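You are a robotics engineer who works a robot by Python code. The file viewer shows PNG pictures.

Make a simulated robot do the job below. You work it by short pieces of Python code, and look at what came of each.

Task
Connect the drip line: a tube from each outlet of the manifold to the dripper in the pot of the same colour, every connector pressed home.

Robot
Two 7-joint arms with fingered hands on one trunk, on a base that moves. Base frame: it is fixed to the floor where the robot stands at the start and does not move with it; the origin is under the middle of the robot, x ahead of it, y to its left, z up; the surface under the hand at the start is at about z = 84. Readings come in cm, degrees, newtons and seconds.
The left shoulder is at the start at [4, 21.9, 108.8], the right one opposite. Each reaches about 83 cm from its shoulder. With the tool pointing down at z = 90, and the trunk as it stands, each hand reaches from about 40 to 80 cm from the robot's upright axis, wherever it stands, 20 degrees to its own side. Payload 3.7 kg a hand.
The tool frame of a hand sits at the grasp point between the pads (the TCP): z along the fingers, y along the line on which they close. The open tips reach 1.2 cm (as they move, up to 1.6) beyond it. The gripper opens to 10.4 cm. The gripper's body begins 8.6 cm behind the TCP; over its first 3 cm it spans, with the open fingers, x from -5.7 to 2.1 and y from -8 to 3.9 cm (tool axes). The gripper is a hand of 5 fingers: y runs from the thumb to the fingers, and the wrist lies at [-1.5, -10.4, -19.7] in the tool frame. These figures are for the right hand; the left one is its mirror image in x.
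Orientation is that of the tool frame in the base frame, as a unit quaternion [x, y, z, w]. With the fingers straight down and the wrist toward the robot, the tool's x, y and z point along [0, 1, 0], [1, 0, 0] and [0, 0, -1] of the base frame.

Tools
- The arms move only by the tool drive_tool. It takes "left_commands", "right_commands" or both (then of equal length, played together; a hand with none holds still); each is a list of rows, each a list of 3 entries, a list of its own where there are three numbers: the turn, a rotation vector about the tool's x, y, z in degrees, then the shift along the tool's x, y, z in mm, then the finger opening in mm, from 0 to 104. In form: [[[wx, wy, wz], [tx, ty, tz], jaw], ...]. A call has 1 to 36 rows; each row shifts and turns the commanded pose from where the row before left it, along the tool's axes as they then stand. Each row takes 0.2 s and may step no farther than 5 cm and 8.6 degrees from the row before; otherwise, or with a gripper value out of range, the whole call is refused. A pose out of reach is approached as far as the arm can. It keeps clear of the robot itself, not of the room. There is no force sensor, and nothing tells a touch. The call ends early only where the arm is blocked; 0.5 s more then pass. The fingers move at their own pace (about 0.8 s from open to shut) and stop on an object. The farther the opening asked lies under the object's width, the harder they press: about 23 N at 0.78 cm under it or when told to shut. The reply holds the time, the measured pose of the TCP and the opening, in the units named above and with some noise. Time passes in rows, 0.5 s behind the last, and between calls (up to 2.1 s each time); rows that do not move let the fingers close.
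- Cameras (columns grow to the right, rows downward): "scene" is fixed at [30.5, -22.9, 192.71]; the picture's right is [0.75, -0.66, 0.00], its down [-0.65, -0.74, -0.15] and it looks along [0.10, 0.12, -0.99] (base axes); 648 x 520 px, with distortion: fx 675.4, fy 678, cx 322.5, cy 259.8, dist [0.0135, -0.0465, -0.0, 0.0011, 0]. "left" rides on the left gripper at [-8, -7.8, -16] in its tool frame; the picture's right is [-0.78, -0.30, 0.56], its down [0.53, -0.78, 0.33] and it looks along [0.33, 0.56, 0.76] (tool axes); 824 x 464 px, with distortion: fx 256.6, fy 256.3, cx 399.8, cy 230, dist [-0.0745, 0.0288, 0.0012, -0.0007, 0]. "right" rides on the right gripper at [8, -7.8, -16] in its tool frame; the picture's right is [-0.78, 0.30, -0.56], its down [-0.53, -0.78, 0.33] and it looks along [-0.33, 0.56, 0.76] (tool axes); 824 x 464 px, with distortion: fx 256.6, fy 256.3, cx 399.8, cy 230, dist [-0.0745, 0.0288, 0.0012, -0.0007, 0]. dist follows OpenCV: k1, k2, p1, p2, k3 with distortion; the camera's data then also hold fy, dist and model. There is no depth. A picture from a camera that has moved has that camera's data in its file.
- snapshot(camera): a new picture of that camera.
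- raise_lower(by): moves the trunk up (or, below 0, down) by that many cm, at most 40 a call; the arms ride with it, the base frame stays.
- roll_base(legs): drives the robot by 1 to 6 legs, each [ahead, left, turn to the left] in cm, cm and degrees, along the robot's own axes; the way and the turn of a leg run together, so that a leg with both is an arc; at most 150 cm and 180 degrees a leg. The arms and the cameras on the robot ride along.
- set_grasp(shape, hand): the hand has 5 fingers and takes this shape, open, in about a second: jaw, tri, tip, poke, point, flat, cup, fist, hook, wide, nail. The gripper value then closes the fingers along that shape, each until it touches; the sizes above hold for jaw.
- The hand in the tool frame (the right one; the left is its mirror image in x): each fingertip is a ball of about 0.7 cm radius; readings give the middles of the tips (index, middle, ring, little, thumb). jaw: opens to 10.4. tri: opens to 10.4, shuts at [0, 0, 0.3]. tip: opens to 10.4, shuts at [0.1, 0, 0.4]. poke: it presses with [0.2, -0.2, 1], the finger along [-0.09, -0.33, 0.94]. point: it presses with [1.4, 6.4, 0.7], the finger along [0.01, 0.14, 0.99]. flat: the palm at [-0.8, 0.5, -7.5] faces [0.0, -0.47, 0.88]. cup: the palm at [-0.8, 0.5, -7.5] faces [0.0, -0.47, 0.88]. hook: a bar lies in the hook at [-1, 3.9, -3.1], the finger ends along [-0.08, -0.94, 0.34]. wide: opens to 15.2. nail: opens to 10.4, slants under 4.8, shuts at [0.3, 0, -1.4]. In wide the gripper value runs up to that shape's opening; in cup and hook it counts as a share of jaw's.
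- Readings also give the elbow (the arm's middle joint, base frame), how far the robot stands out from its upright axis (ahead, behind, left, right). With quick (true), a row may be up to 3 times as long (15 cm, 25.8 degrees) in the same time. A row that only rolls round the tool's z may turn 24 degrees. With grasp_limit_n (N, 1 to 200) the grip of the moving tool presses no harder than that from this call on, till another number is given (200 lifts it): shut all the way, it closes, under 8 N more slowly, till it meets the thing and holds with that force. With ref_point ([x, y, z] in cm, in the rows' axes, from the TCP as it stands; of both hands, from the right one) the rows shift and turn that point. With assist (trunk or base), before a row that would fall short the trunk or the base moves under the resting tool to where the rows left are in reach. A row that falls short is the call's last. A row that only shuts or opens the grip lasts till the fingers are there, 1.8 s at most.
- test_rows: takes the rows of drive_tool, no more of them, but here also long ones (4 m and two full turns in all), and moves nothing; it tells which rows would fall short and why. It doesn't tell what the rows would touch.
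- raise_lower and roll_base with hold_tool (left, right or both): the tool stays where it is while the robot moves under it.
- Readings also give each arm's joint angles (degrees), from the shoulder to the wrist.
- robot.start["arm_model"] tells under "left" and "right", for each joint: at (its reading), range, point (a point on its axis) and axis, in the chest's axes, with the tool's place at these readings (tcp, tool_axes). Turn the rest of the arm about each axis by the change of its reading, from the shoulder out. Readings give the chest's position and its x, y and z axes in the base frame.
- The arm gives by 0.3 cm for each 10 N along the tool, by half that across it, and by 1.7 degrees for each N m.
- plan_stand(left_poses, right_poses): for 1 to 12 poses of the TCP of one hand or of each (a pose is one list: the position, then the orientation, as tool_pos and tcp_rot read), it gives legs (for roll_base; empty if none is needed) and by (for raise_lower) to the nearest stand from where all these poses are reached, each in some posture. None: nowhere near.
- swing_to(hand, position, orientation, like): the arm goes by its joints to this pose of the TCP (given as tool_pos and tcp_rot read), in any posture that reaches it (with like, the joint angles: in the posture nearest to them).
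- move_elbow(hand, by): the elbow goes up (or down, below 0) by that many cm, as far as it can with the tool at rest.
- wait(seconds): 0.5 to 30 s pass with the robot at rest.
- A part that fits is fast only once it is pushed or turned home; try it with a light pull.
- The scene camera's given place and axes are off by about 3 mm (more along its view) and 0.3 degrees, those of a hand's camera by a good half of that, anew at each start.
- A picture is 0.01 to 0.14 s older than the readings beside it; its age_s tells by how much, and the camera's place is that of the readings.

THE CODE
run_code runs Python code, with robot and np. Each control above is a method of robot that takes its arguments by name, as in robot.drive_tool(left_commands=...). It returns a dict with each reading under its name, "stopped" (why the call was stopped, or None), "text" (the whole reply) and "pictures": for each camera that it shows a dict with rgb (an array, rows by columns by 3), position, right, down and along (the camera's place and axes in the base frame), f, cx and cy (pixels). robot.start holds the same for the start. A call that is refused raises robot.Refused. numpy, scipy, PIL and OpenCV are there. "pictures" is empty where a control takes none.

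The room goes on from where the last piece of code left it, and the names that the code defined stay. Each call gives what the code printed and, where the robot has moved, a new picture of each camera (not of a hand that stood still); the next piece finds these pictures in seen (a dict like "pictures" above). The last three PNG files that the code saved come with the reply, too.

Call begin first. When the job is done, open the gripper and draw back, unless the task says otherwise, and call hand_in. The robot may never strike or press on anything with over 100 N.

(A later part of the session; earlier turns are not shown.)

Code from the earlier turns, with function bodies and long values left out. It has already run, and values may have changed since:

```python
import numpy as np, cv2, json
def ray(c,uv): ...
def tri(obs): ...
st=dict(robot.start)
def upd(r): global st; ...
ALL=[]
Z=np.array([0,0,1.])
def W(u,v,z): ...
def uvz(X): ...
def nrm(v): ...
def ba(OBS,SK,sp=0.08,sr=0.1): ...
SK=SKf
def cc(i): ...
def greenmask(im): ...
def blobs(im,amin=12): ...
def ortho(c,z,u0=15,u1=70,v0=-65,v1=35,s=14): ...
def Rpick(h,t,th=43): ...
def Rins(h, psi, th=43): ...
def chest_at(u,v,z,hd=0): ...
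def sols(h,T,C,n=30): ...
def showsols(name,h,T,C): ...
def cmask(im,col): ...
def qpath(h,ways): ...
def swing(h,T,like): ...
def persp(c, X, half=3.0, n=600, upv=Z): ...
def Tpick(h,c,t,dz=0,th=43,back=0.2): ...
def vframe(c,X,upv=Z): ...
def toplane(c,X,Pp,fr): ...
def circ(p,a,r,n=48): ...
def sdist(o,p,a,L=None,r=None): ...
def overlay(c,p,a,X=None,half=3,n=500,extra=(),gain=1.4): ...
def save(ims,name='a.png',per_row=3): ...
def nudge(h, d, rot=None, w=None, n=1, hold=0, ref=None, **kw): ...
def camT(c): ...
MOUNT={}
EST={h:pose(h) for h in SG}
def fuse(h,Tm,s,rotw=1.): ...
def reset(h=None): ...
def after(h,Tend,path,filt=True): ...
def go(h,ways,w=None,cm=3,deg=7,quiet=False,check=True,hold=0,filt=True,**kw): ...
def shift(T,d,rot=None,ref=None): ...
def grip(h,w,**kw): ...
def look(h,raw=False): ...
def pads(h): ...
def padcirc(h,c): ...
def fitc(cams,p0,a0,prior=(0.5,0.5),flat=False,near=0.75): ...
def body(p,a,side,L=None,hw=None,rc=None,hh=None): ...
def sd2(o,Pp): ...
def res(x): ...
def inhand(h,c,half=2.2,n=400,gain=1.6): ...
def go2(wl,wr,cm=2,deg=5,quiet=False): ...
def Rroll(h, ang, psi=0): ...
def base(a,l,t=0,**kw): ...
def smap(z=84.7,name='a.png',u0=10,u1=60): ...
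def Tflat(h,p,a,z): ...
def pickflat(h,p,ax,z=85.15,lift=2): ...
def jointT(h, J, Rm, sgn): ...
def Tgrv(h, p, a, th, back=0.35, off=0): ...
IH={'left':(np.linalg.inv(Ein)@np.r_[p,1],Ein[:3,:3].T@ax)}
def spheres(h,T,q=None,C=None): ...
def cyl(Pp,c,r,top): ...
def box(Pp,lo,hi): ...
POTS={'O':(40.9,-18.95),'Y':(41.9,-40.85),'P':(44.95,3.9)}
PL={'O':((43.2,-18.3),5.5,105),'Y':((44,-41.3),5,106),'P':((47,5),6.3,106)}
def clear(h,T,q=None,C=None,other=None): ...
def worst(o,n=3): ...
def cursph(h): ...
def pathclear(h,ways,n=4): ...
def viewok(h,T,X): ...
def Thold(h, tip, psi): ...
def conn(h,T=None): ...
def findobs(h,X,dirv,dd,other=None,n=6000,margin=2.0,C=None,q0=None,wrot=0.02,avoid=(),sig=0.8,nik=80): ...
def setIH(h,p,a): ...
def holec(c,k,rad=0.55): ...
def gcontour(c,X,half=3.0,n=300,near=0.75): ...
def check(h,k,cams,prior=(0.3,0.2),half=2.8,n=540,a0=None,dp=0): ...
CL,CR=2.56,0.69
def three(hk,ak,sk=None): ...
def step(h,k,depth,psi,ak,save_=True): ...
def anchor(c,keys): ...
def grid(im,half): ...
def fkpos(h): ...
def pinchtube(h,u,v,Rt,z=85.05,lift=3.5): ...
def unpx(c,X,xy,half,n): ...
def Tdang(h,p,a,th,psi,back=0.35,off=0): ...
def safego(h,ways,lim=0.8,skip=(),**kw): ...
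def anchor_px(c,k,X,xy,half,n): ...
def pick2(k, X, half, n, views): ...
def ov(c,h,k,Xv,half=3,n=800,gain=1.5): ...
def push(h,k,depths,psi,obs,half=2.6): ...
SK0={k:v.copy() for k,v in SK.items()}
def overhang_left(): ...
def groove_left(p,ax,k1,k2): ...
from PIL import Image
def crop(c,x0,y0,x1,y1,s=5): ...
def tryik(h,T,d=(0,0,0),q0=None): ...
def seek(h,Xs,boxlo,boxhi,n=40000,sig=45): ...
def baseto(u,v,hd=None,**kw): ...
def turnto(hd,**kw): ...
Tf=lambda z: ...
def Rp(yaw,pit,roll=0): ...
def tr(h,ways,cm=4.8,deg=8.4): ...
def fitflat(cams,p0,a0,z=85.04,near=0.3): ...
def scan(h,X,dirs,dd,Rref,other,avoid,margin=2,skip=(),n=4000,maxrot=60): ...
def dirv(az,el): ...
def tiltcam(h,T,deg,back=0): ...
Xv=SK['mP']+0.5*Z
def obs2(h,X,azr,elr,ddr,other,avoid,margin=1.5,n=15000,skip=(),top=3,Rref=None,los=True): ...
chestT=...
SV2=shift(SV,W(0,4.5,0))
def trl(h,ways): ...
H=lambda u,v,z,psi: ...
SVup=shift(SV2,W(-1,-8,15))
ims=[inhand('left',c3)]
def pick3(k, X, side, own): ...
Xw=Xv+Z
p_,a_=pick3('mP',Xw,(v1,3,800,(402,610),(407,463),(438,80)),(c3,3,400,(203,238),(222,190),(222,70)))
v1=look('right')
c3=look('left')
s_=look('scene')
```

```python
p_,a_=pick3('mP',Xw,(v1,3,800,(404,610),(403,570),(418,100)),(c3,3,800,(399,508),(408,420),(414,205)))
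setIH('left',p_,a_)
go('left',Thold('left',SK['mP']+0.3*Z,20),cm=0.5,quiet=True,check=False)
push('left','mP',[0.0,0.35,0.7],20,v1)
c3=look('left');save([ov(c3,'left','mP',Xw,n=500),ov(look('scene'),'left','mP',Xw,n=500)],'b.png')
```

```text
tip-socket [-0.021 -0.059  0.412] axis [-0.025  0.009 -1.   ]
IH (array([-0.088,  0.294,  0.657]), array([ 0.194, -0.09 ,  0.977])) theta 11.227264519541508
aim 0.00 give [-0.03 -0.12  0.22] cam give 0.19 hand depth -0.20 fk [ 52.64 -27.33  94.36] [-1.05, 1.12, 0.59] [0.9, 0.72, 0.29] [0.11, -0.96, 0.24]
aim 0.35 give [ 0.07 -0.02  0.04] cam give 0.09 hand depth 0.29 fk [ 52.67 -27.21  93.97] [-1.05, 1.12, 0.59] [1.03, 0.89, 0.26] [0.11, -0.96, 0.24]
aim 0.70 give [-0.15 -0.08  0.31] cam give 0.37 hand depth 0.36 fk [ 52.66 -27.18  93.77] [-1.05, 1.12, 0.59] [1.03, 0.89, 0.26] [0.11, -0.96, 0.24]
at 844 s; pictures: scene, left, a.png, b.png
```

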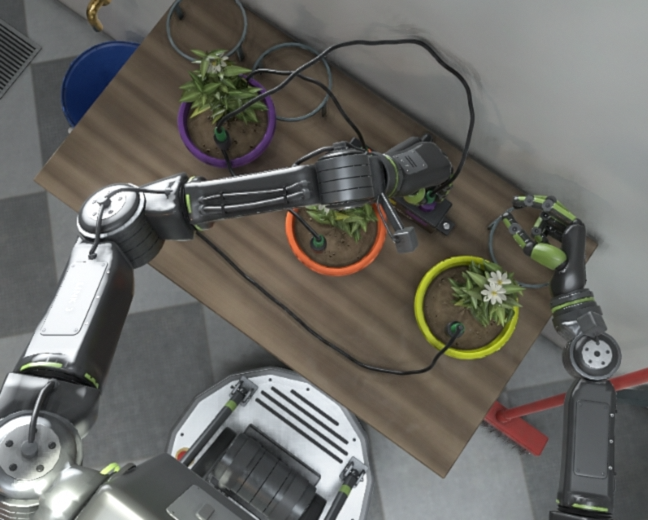

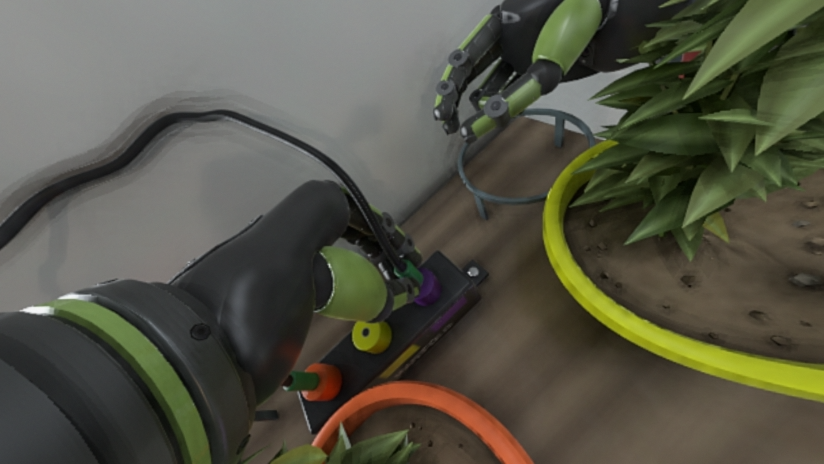

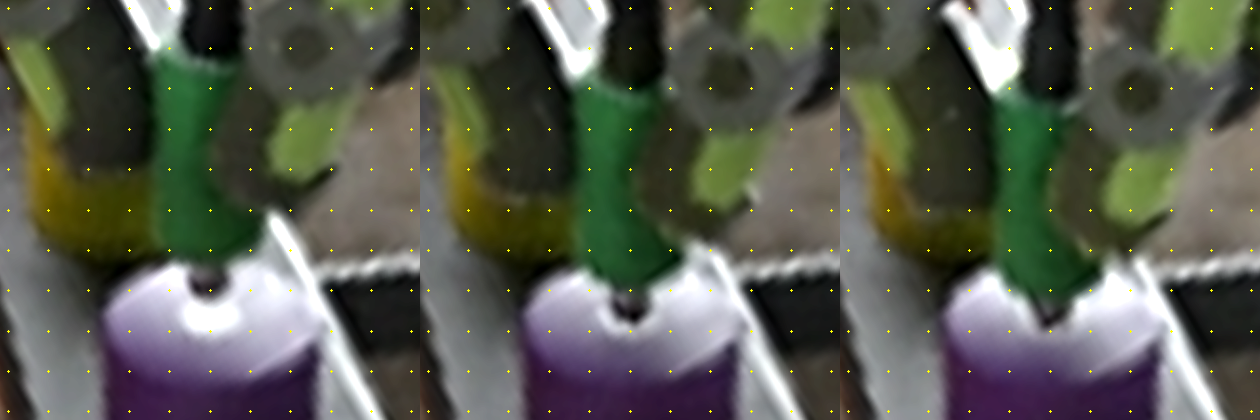

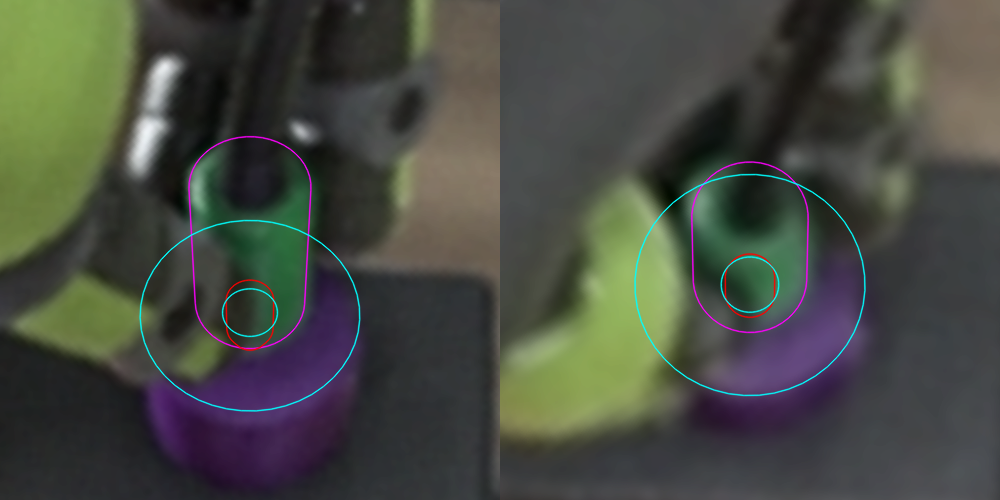

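```python
push('left','mP',[1.1],20,v1)
grip('left',0,grasp_limit_n=17)
push('left','mP',[1.3,1.6,1.9,2.15],20,v1)
```

```text
aim 1.10 give [ 0.08 -0.11  0.47] cam give 0.58 hand depth 0.58 fk [ 52.66 -27.24  93.59] [-1.05, 1.12, 0.59] [1.03, 0.89, 0.26] [0.01, -0.82, 0.32]
left width 0.0 tips [-1.05, 1.03, 0.52] [0.01, -0.82, 0.32]
aim 1.30 give [ 0.1  -0.07  0.68] cam give 0.63 hand depth 0.65 fk [ 52.7  -27.21  93.51] [-1.0, 1.14, 0.63] [0.86, 0.88, 0.37] [0.03, -0.76, 0.31]
aim 1.60 give [ 0.05 -0.09  0.83] cam give 0.81 hand depth 0.78 fk [ 52.76 -27.27  93.53] [-1.0, 1.14, 0.63] [0.92, 0.78, 0.28] [0.03, -0.76, 0.31]
aim 1.90 give [0.12 0.03 0.98] cam give 0.83 hand depth 1.00 fk [ 52.99 -27.3   93.42] [-1.0, 1.14, 0.63] [0.88, 0.69, 0.35] [0.03, -0.76, 0.31]
aim 2.15 give [-0.01  0.08  0.72] cam give 0.86 hand depth 1.36 fk [ 52.85 -27.24  92.96] [-0.89, 1.15, 0.58] [1.02, -0.01, 0.04] [-0.04, -0.73, 0.39]
at 849 s; pictures: scene, left, a.png
```

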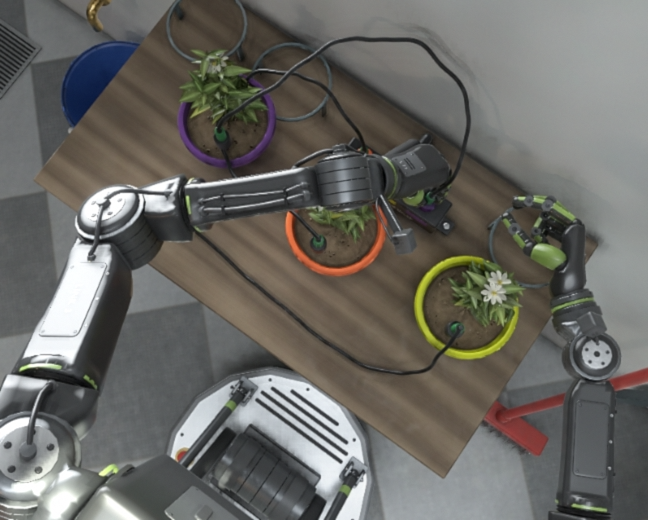

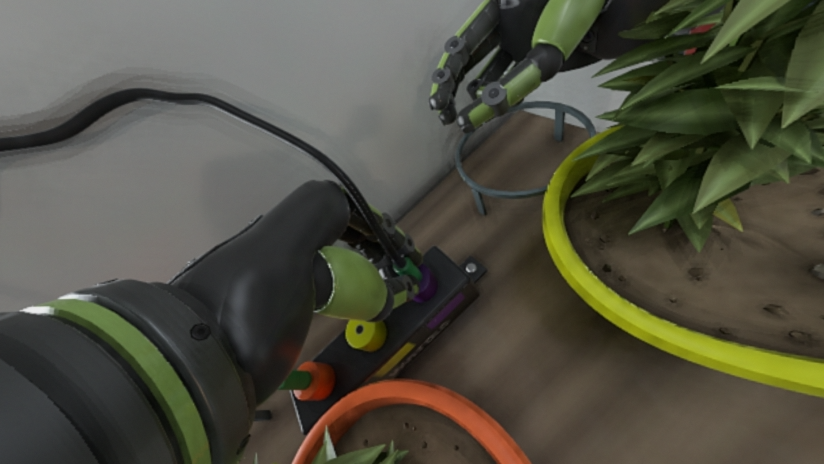

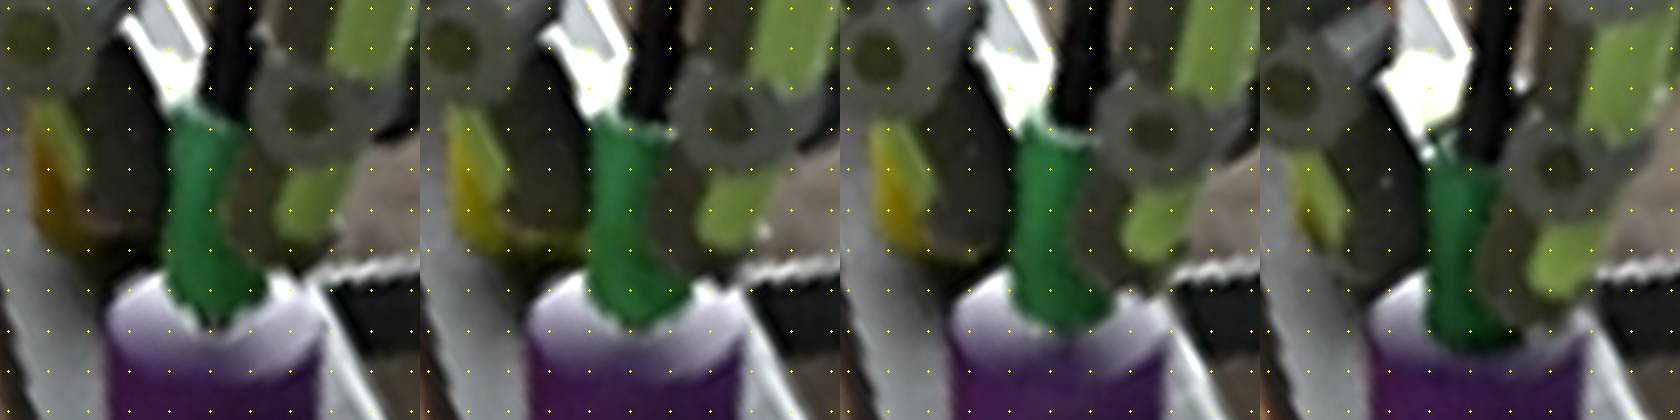

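```python
go('left',Thold('left',SK['mP']-1.3*Z,20),cm=0.5,filt=False,check=False,quiet=True)
grip('left',24,grasp_limit_n=200)
IH['left']=(np.array([0.16,0.2,0.6]),nrm(np.array([0.16,-0.06,0.985])))
go('left',Thold('left',SK['mP']-1.0*Z,20),cm=0.5,check=False)
v1=look('right');c3=look('left');s_=look('scene')
p_,a_=conn('left');p6,a6,q=fitc([c3],p_,a_,prior=(0.15,0.02),near=1.0);print('own',uvz(p6-p_),q)
save([ov(c,'left','mP',Xw,n=540) for c in (v1,c3,s_)],'b.png')
```

```text
left width 2.58 tips [-0.93, 1.9, 0.38] [-0.03, -2.06, 0.32]
meas-aim [-0.076 -0.093 -0.04 ] left uvz [ 52.77  -27.685  93.04 ] w 2.46 q [58.6, 26.5, -60.5, 86.3, 47.1, -61.4, 34.6] elb [ 23.284   1.919 107.18 ]
own [-0.03  -0.069 -0.016] [0.03]
at 852 s; pictures: scene, left, b.png
```

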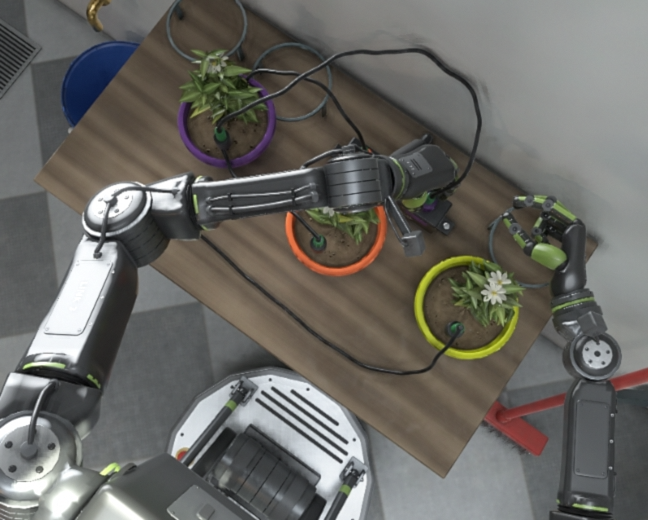

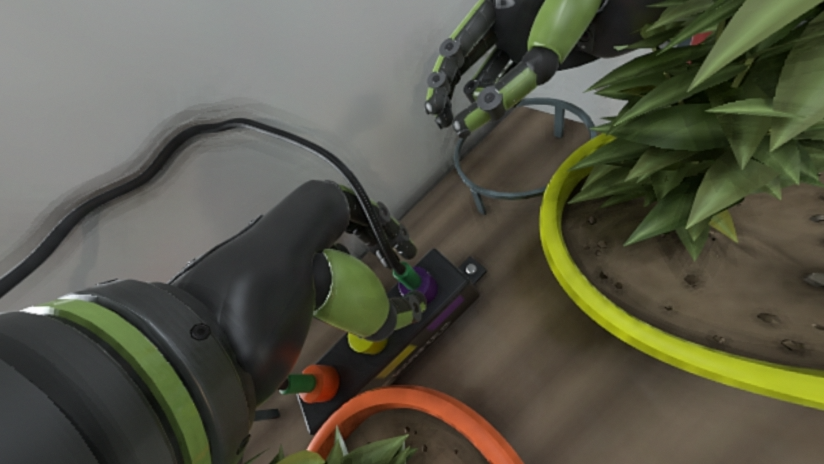

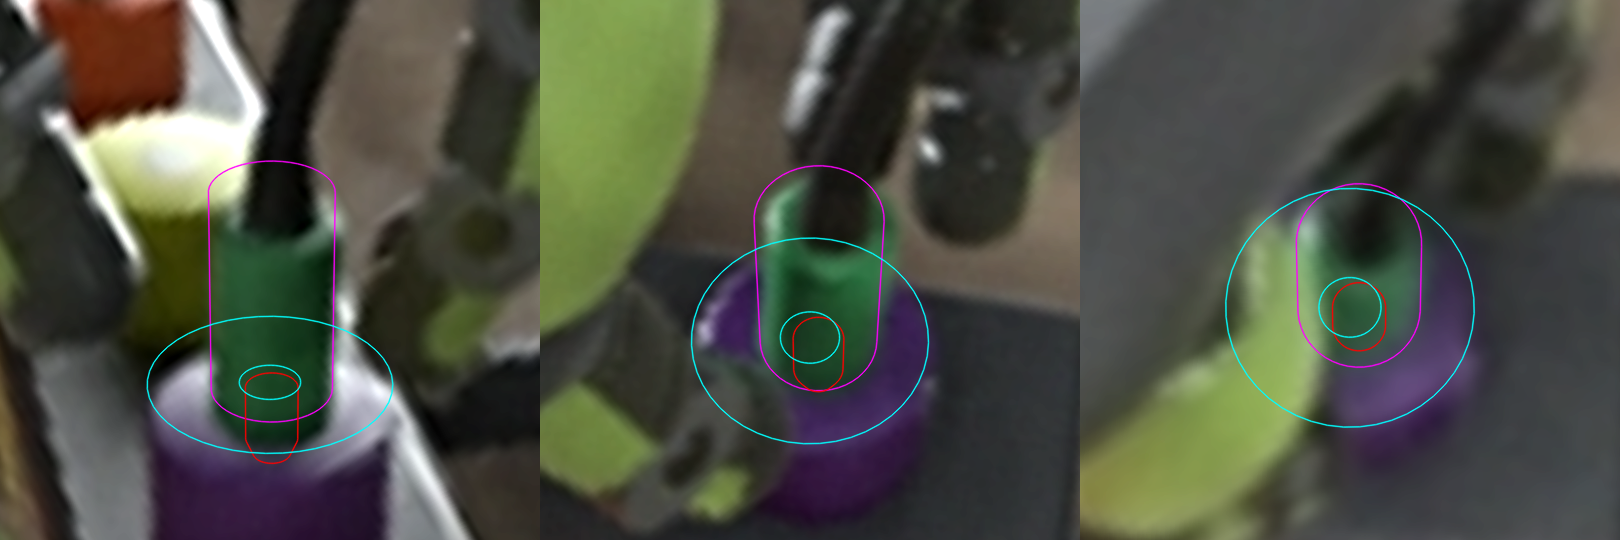

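```python
SK['mP']=SK0['mP']+W(0,-0.12,0)
go('left',Thold('left',SK['mP']-0.9*Z,20),cm=0.5,check=False,quiet=True,filt=False)
grip('left',18,grasp_limit_n=10);grip('left',0,grasp_limit_n=14);upd(robot.wait(seconds=0.5));print(st['left_fingertips'])
push('left','mP',[1.65,0.9,0.65,1.6,0.95],20,v1)
grip('left',24,grasp_limit_n=200);SK['mP']=SK0['mP'].copy()
T0=EST['left'];side=-nrm(T0[:3,0]*[1,1,0]);print(uvz(side))
go('left',[shift(T0,-1.5*side+2.0*Z),shift(T0,W(-4,1.5,8)),shift(T0,W(-12,1,16)),shift(T0,W(-18,3,20))],cm=1.5)
w3=look('right');s_=look('scene');c3=look('left')
save([overlay(c,None,None,X=SK['mP']+1.2*Z,half=3,n=540,gain=1.7) for c in (w3,c3,s_)],'b.png')
```

```text
left width 1.89 tips [-0.88, 1.4, 0.31] [-0.05, -1.28, 0.26]
left width 0.25 tips [-0.84, 0.85, 0.43] [-0.01, -0.97, 0.28]
[[-0.91, 0.83, 0.44], [0.9, 1.17, 0.5], [2.44, -0.51, -6.36], [3.6, -0.71, -6.89], [-0.01, -0.97, 0.28]]
aim 1.65 give [-0.11 -0.03  0.67] cam give 0.62 hand depth 1.00 fk [ 52.79 -27.65  93.17] [-0.83, 0.74, 0.38] [1.01, 0.95, 0.37] [-0.01, -0.97, 0.28]
aim 0.90 give [-0.14  0.01 -0.03] cam give -0.04 hand depth 0.93 fk [ 52.68 -27.65  93.13] [-0.83, 0.74, 0.38] [1.01, 0.95, 0.37] [-0.01, -0.97, 0.28]
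aim 0.65 give [-0.02 -0.05 -0.28] cam give -0.24 hand depth 0.91 fk [ 52.69 -27.63  93.2 ] [-0.83, 0.74, 0.38] [1.01, 0.95, 0.37] [-0.01, -0.97, 0.28]
aim 1.60 give [ 0.14 -0.09  0.59] cam give 0.65 hand depth 0.98 fk [ 52.75 -27.67  93.21] [-0.83, 0.74, 0.38] [1.01, 0.95, 0.37] [-0.01, -0.97, 0.28]
aim 0.95 give [ 0.12 -0.07 -0.03] cam give -0.11 hand depth 1.02 fk [ 52.79 -27.79  93.25] [-0.83, 0.74, 0.38] [1.01, 0.95, 0.37] [-0.01, -0.97, 0.28]
left width 2.52 tips [-0.88, 1.88, 0.39] [-0.04, -2.04, 0.26]
[-0.351 -0.936  0.   ]
meas-aim [0.03 0.08 0.12] left uvz [ 34.876 -24.631 113.25 ] w 2.52 q [72.4, 39.6, -46.3, 129.6, 66.7, -95.6, 58.9] elb [ 22.086   8.32  115.45 ]
at 868 s; pictures: scene, left, a.png, b.png
```

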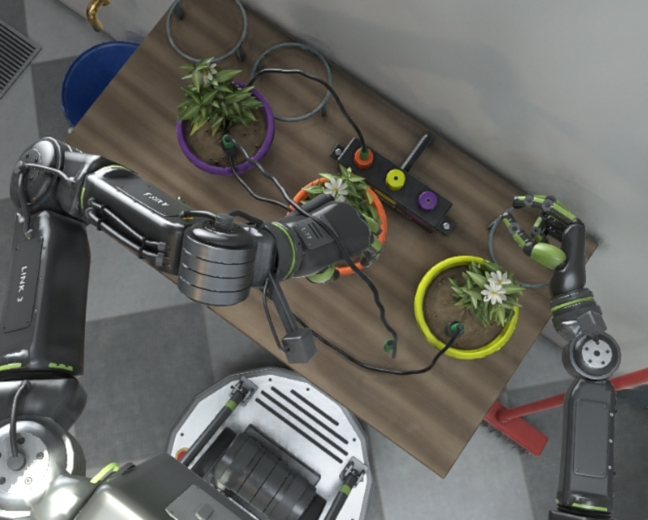

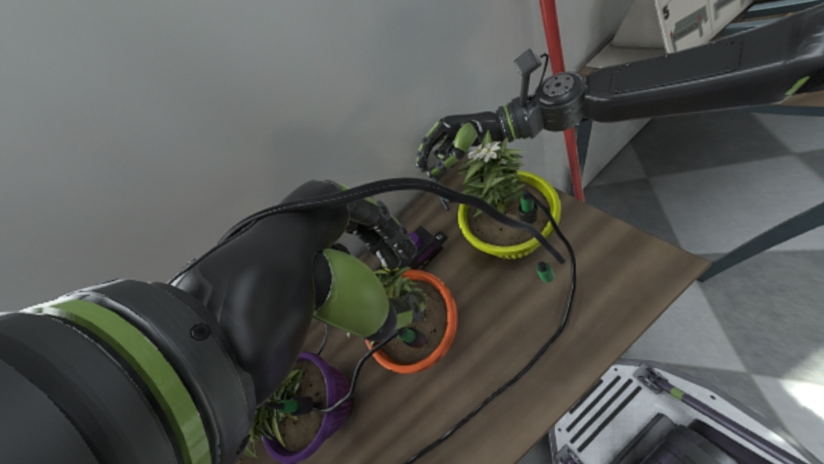

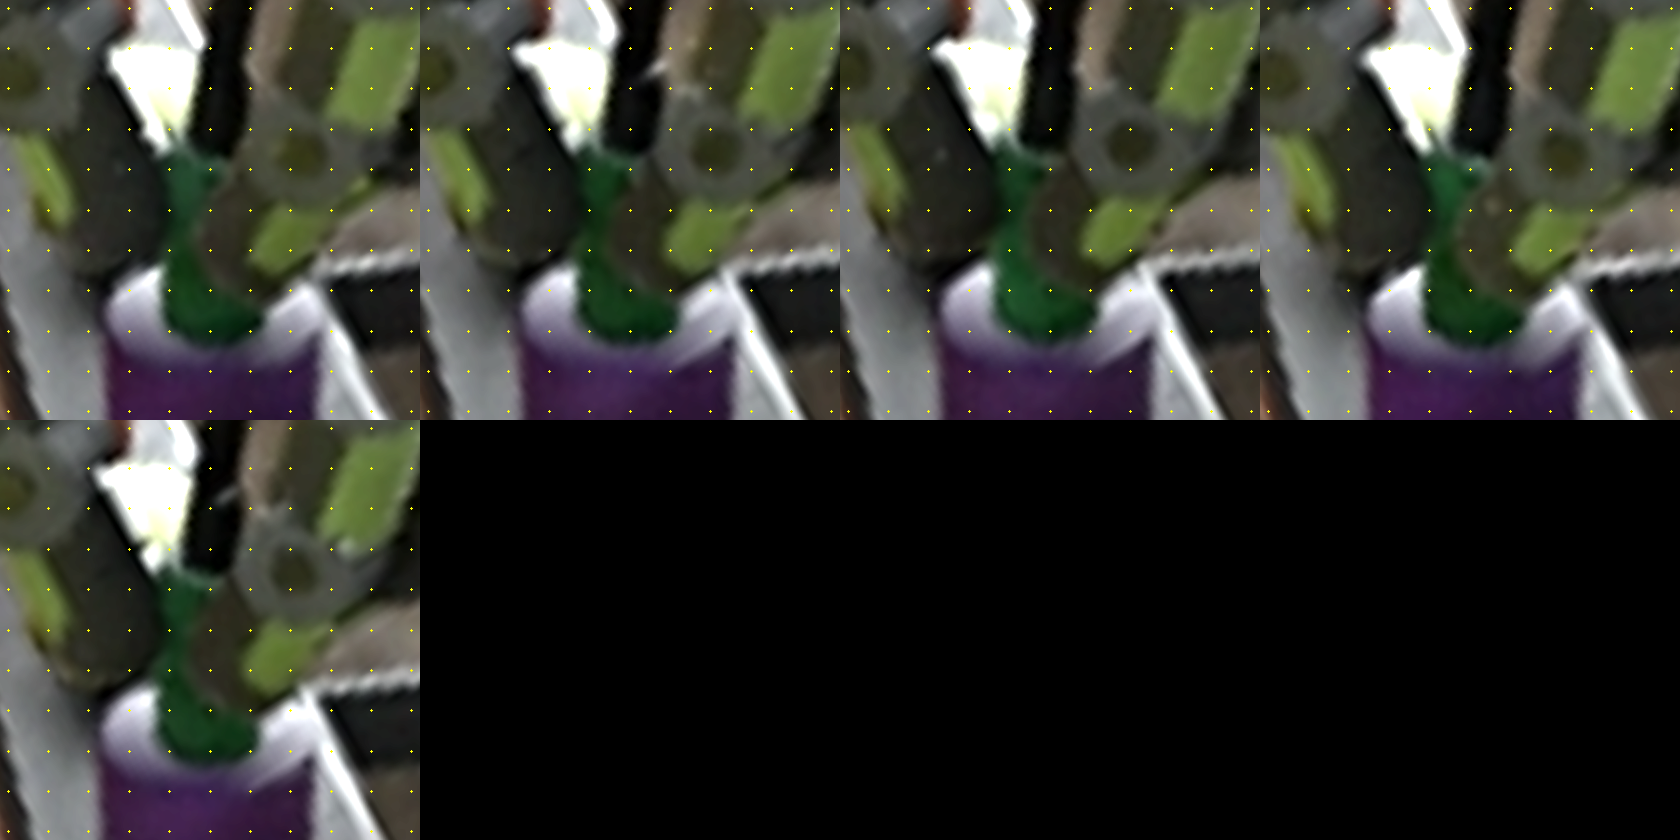

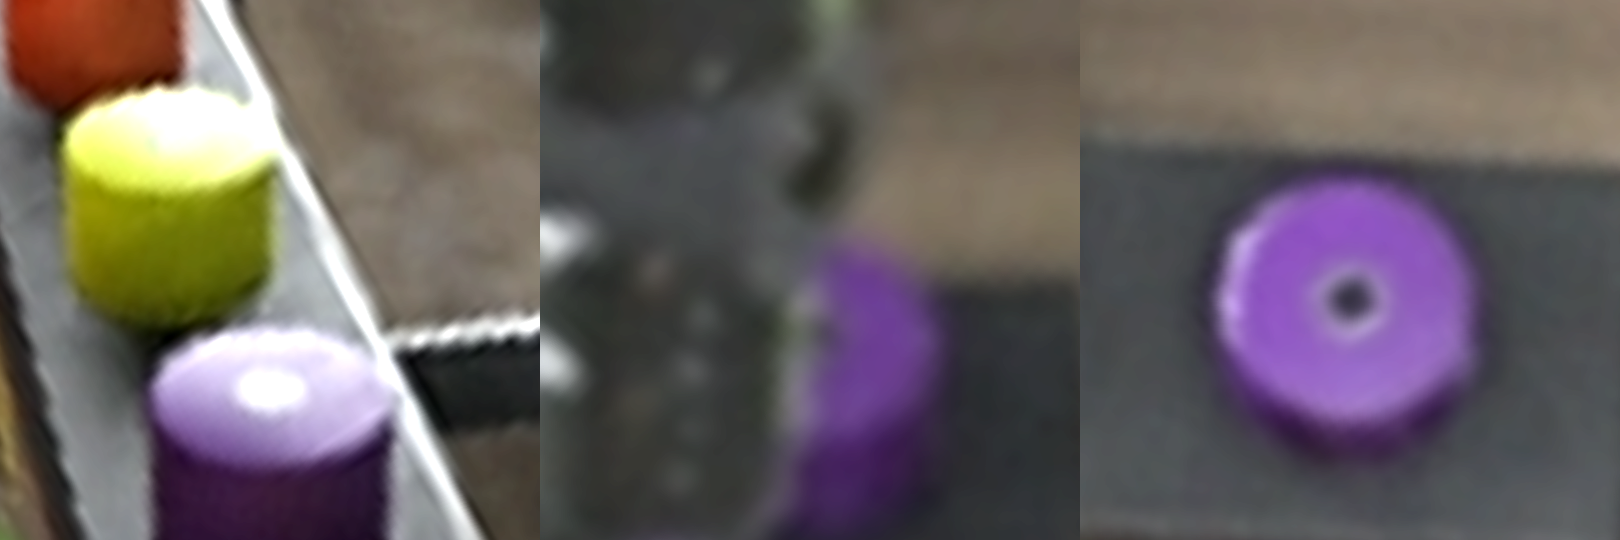

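```python
upd(robot.wait(seconds=1.5))
s_=look('scene');c3=look('left')
old=[c for c in ALL if c['name']=='scene'][0]
Image.fromarray(np.hstack([ortho(cc(old),94.7,u0=28,u1=62,v0=-30,v1=20,s=16),ortho(s_,94.7,u0=28,u1=62,v0=-30,v1=20,s=16)])).save('a.png')
Image.fromarray(cv2.resize(c3['rgb'],None,fx=2,fy=2,interpolation=cv2.INTER_CUBIC)).save('b.png')
```

```text
at 872 s; pictures: scene, a.png, b.png
```

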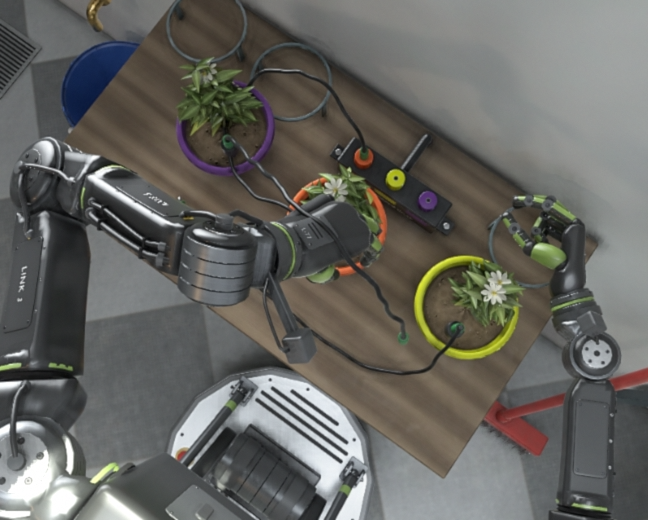

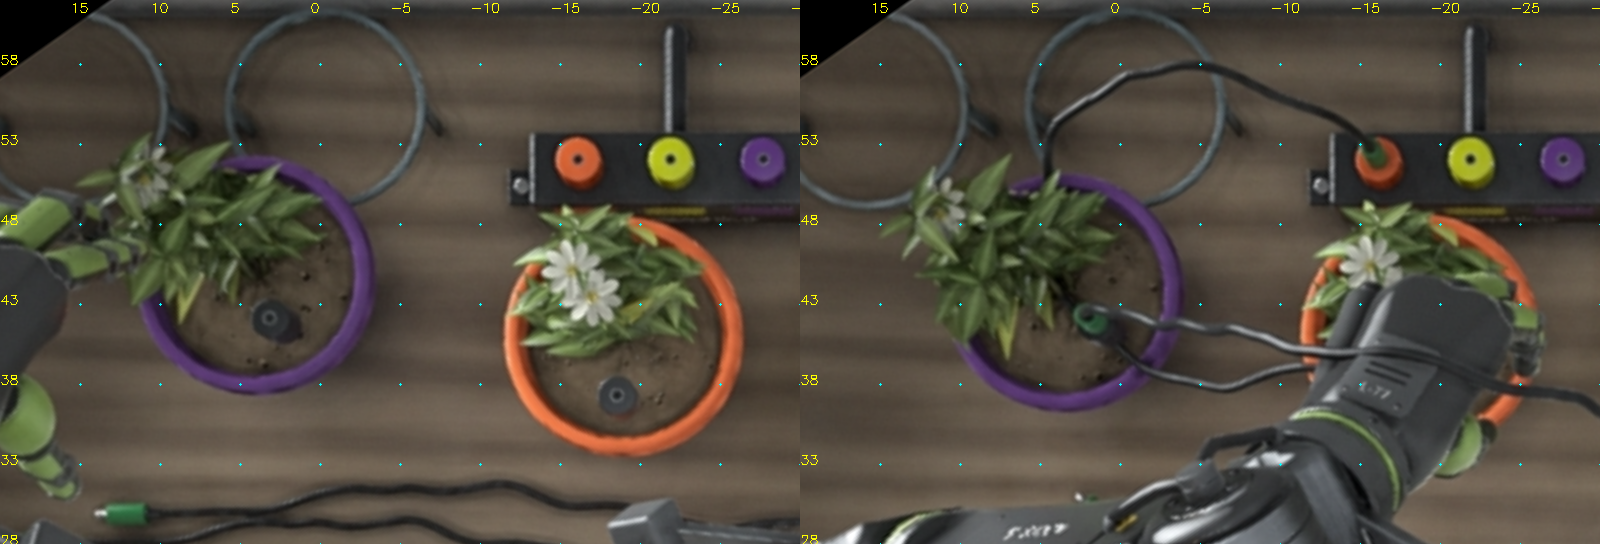

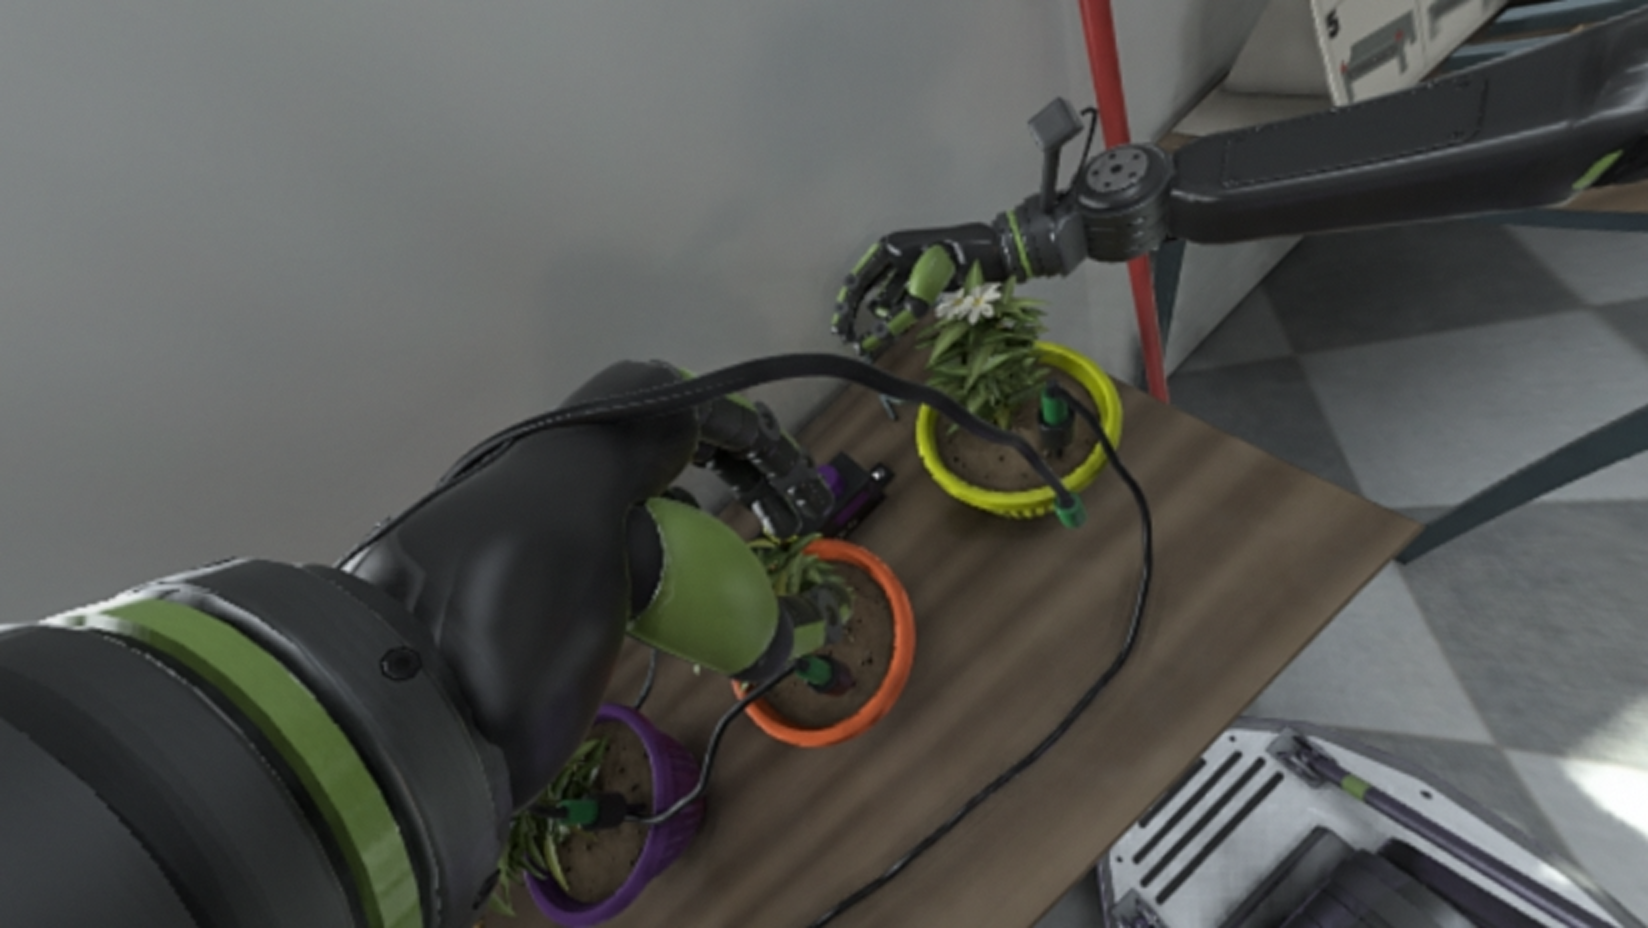

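```python
POTS['P']=(43.85,3.3);PL['P']=((45.7,4.8),6.3,106)
pR,e=tri([(s_,(403,340)),(c3,(535,255))]);print(uvz(pR),e)
Th=Tdang('right',pR,-Z,15,psi=35,off=7)
safego('right',[shift(SV2,W(0,-4,3)),SVup,shift(Th,W(3,-6,6)),Th],w=32,skip=('plO','plP','plY'))
k1=look('right');c3=look('left');s_=look('scene')
pR,aR,q=fitc([k1,c3,s_],pR,-Z,prior=(1,0.1),near=1.2);print(uvz(pR),uvz(aR),q)
save([overlay(k,pR,aR,half=3,gain=1.8) for k in (k1,c3,s_)])
```

```text
[ 32.619 -35.829 100.337] [0.12661917068677708, 0.1266191706867624]
True [('dY', 1.1), ('wall', 4.1), ('bench2', 4.7), ('potY', 4.8)] [ 84.  54. -87. 121.  75. -52.  41.]
meas-aim [ 0.108 -0.096  0.009] right uvz [ 36.628 -41.671 100.99 ] w 3.07 q [85.5, 53.4, -88.5, 120.6, 75.4, -51.4, 41.7] elb [ 18.393 -79.494 120.08 ]
[ 32.624 -36.011 100.352] [-0.004 -0.071 -0.997] [0.034, 0.103]
at 877 s; pictures: scene, right, a.png
```

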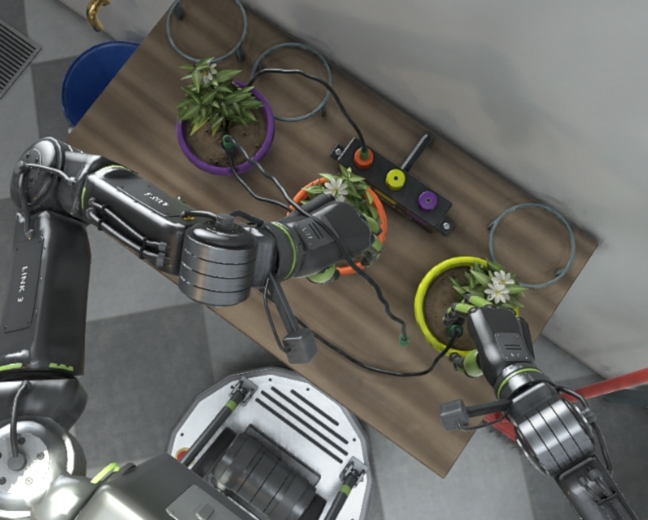

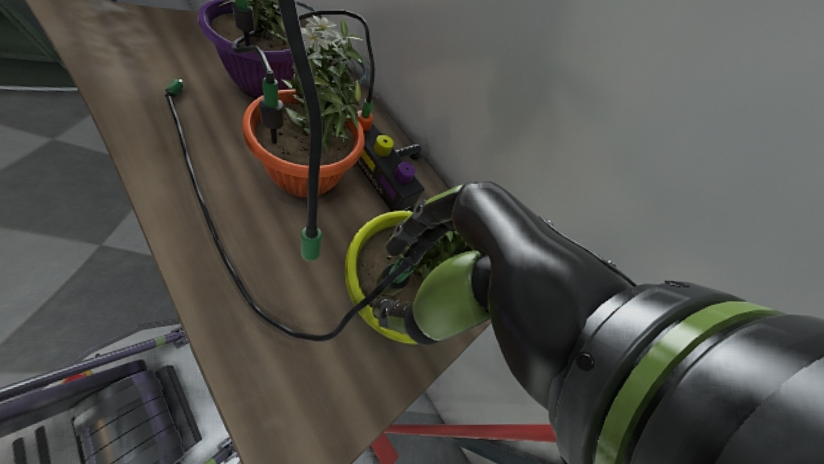

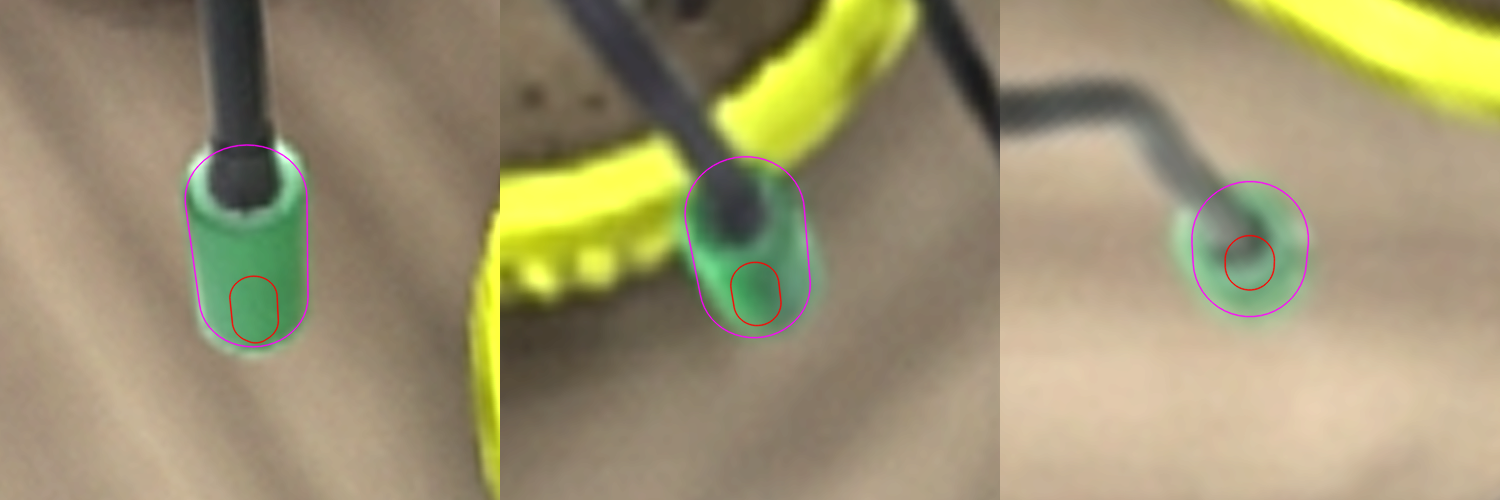

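```python
go('right',shift(EST['right'],W(0,0,6)),cm=0.8)
SK['dP']=W(41.0,0.95,98.35)
PLUG={'dO','dY','dP','mO'}
_clear0=clear
def clear(h,T,q=None,C=None,other=None):
    o=_clear0(h,T,q,C,other);Pp,r=spheres(h,T,q,C)
    for k in PLUG: X=uvz(SK[k]);o['plug'+k]=float((cyl(Pp,X,0.8,X[2]+(4 if k in('dO','dY') else 8))-r).min())
    return o
k1=look('right');s_=look('scene')
X2=SK['dY']+1.2*Z
prev=[c for c in ALL if c['name']=='scene'][-4]
save([overlay(c,None,None,X=X2,half=3,n=500,gain=1.7,extra=[circ(SK['dY'],Z,1.15)]) for c in (k1,s_,cc(prev))])
```

```text
meas-aim [ 0.129 -0.047  0.121] right uvz [ 36.637 -41.509 107.12 ] w 3.08 q [91.5, 52.9, -83.6, 120.1, 84.2, -57.9, 40.4] elb [ 18.69  -78.691 122.57 ]
at 879 s; pictures: scene, right, a.png
```

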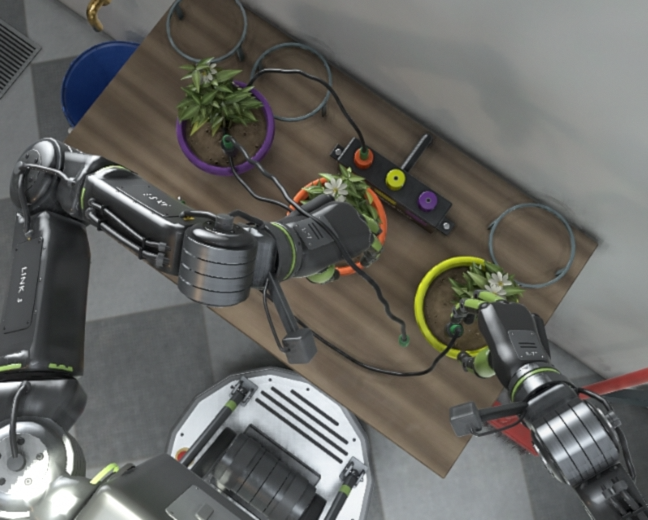

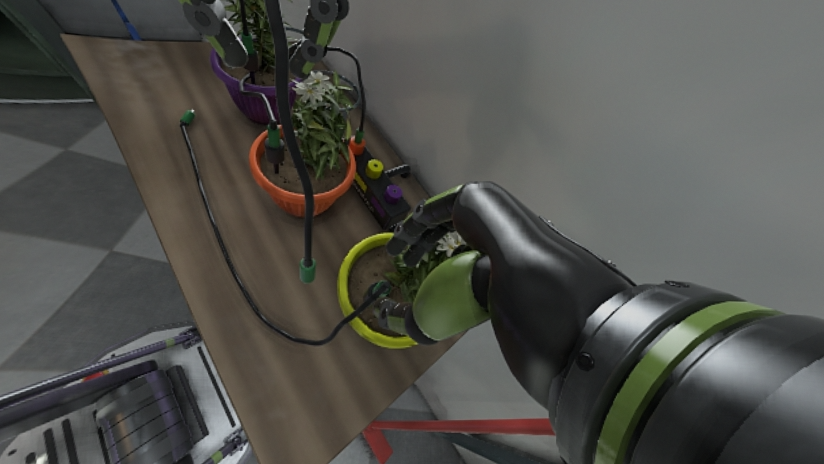

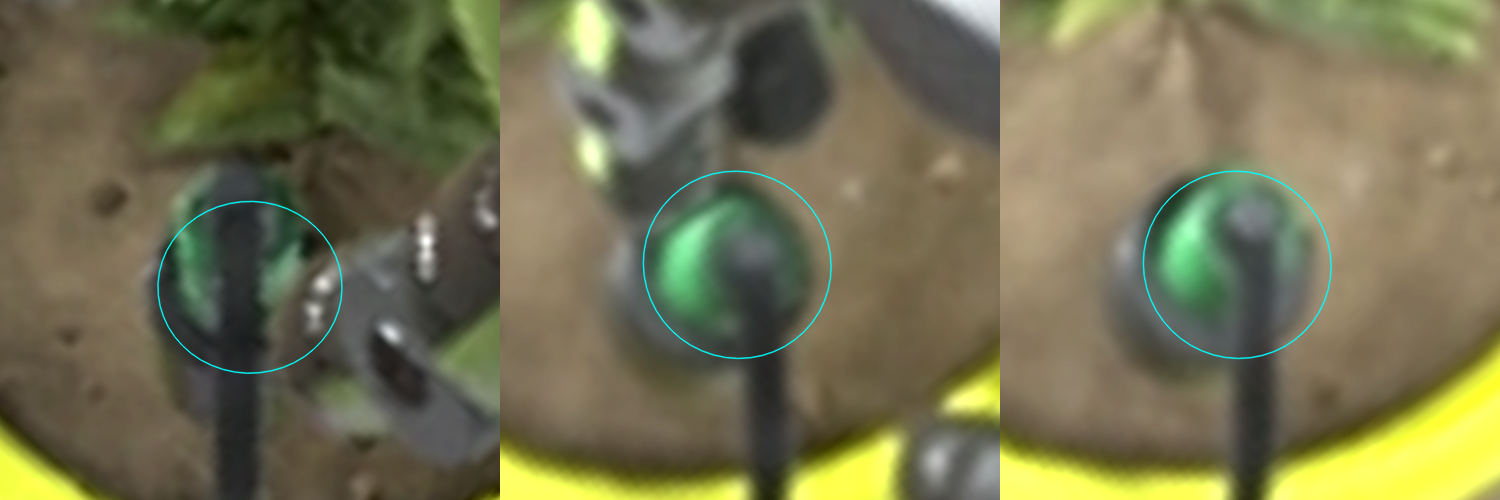

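```python
C0=chestT()
for psi in (-20,0,15,30):
    T=Tdang('right',pR,-Z,13,psi=psi,off=0);ok,m,q_=tryik('right',T);print(psi,ok,m,worst(clear('right',T,q_,C0,cursph('left')),4))
th_=np.radians(13);IH['right']=(np.array([-0.2,0.25,0.55]),nrm(np.array([-np.sin(th_),-0.07,np.cos(th_)])))
for psi in (-20,0,20,40):
    T=Thold('right',SK['mP']+0.5*Z,psi);ok,m,q_=tryik('right',T);print('mP',psi,ok,m,q_,worst(clear('right',T,q_,C0),5),uvz((T@MOUNT['right'])[:3,3]).round(1))
```

```text
-20 True 12.0 [('plugdY', 2.5), ('plY', 3.3), ('arm', 3.5), ('dY', 4.3)]
0 True 9.0 [('plY', 2.2), ('plugdY', 2.9), ('dY', 4.5), ('potY', 5.0)]
15 True 11.0 [('plY', 1.6), ('plugdY', 3.0), ('dY', 4.7), ('potY', 5.0)]
30 True 14.0 [('plY', 0.6), ('plugdY', 2.4), ('dY', 5.0), ('potY', 5.1)]
mP -20 True 29.0 [ 80.   6. -93.  78.  38. -77. 104.] [('mP', 2.1), ('plO', 2.1), ('plY', 2.9), ('mani', 3.9), ('potO', 3.9)] [ 45.8 -20.4 111.4]
mP 0 True 36.0 [ 80.  13. -93.  81.  42. -61.  85.] [('plY', 0.6), ('mP', 2.1), ('mani', 3.9), ('mY', 4.1), ('plO', 4.2)] [ 43.8 -23.4 111.4]
mP 20 True 40.0 [ 80.  17. -92.  78.  56. -47.  57.] [('plY', -0.7), ('mP', 2.1), ('mY', 3.8), ('mani', 3.9), ('plO', 5.2)] [ 42.9 -26.8 111.4]
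mP 40 True 40.0 [ 79.  17. -89.  69.  83. -42.  16.] [('plY', -0.1), ('mP', 2.1), ('mY', 3.6), ('mani', 3.9), ('potY', 5.8)] [ 43.2 -30.3 111.4]
at 879 s; pictures: none, as the robot has not moved
```

```python
Td=lambda off,dz:shift(Tdang('right',pR,-Z,13,psi=-10,off=off),dz*Z)
safego('right',[Td(6,6),Td(3.5,4)],skip=('plO','plP','plY'),w=30);k2=look('right')
pR,aR,q=fitc([k1,k2,c3],pR,-Z,prior=(0.5,0.05),near=1.0);print(uvz(pR),uvz(aR),q)
safego('right',[Td(1.5,2.5),Td(1.2,0.3)],skip=('plO','plP','plY'),cm=1.2);k5=look('right')
p5,a5,q=fitc([k5],pR,-Z,prior=(0.1,0.03),near=1.0);print(uvz(p5-pR),q);pR=p5
go('right',Td(0,0),cm=0.6);upd(robot.wait(seconds=0.5));k6=look('right')
p6,a6,q=fitc([k6],pR,-Z,prior=(0.1,0.03),near=1.0);print('last',uvz(p6-pR),q)
save([overlay(k,pR,-Z,half=3,n=400,gain=1.8) for k in (k2,k5,k6)]+[inhand('right',k6)],per_row=4)
```

```text
True [('plugdY', 3.1), ('arm', 4.7), ('dY', 6.2), ('potY', 8.9)] [ 95.  38. -89. 139.  56. -93. 115.]
meas-aim [ 0.055 -0.143 -0.164] right uvz [ 31.984 -39.519 104.83 ] w 2.92 q [95.8, 37.9, -90.2, 138.9, 56.7, -91.8, 115.3] elb [ 23.976 -72.748 124.5  ]
[ 32.63 -36.03 100.47] [ 0.013 -0.051 -0.999] [0.028, 0.056, 0.078]
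True [('plugdY', 1.9), ('dY', 4.0), ('arm', 4.6), ('potY', 5.3)] [ 92.  32. -95. 136.  50. -91. 119.]
meas-aim [-0.029  0.003 -0.033] right uvz [ 32.306 -37.127 101.38 ] w 2.92 q [90.9, 32.3, -94.0, 135.9, 49.3, -92.1, 118.6] elb [ 25.722 -70.125 122.08 ]
[-0.02  -0.064  0.001] [0.071]
meas-aim [0.031 0.039 0.037] right uvz [ 32.554 -35.973 101.15 ] w 2.92 q [90.6, 29.9, -93.9, 134.3, 49.2, -92.6, 119.1] elb [ 26.297 -68.937 121.7  ]
last [-0.042 -0.014 -0.017] [0.05]
at 884 s; pictures: scene, right, a.png
```

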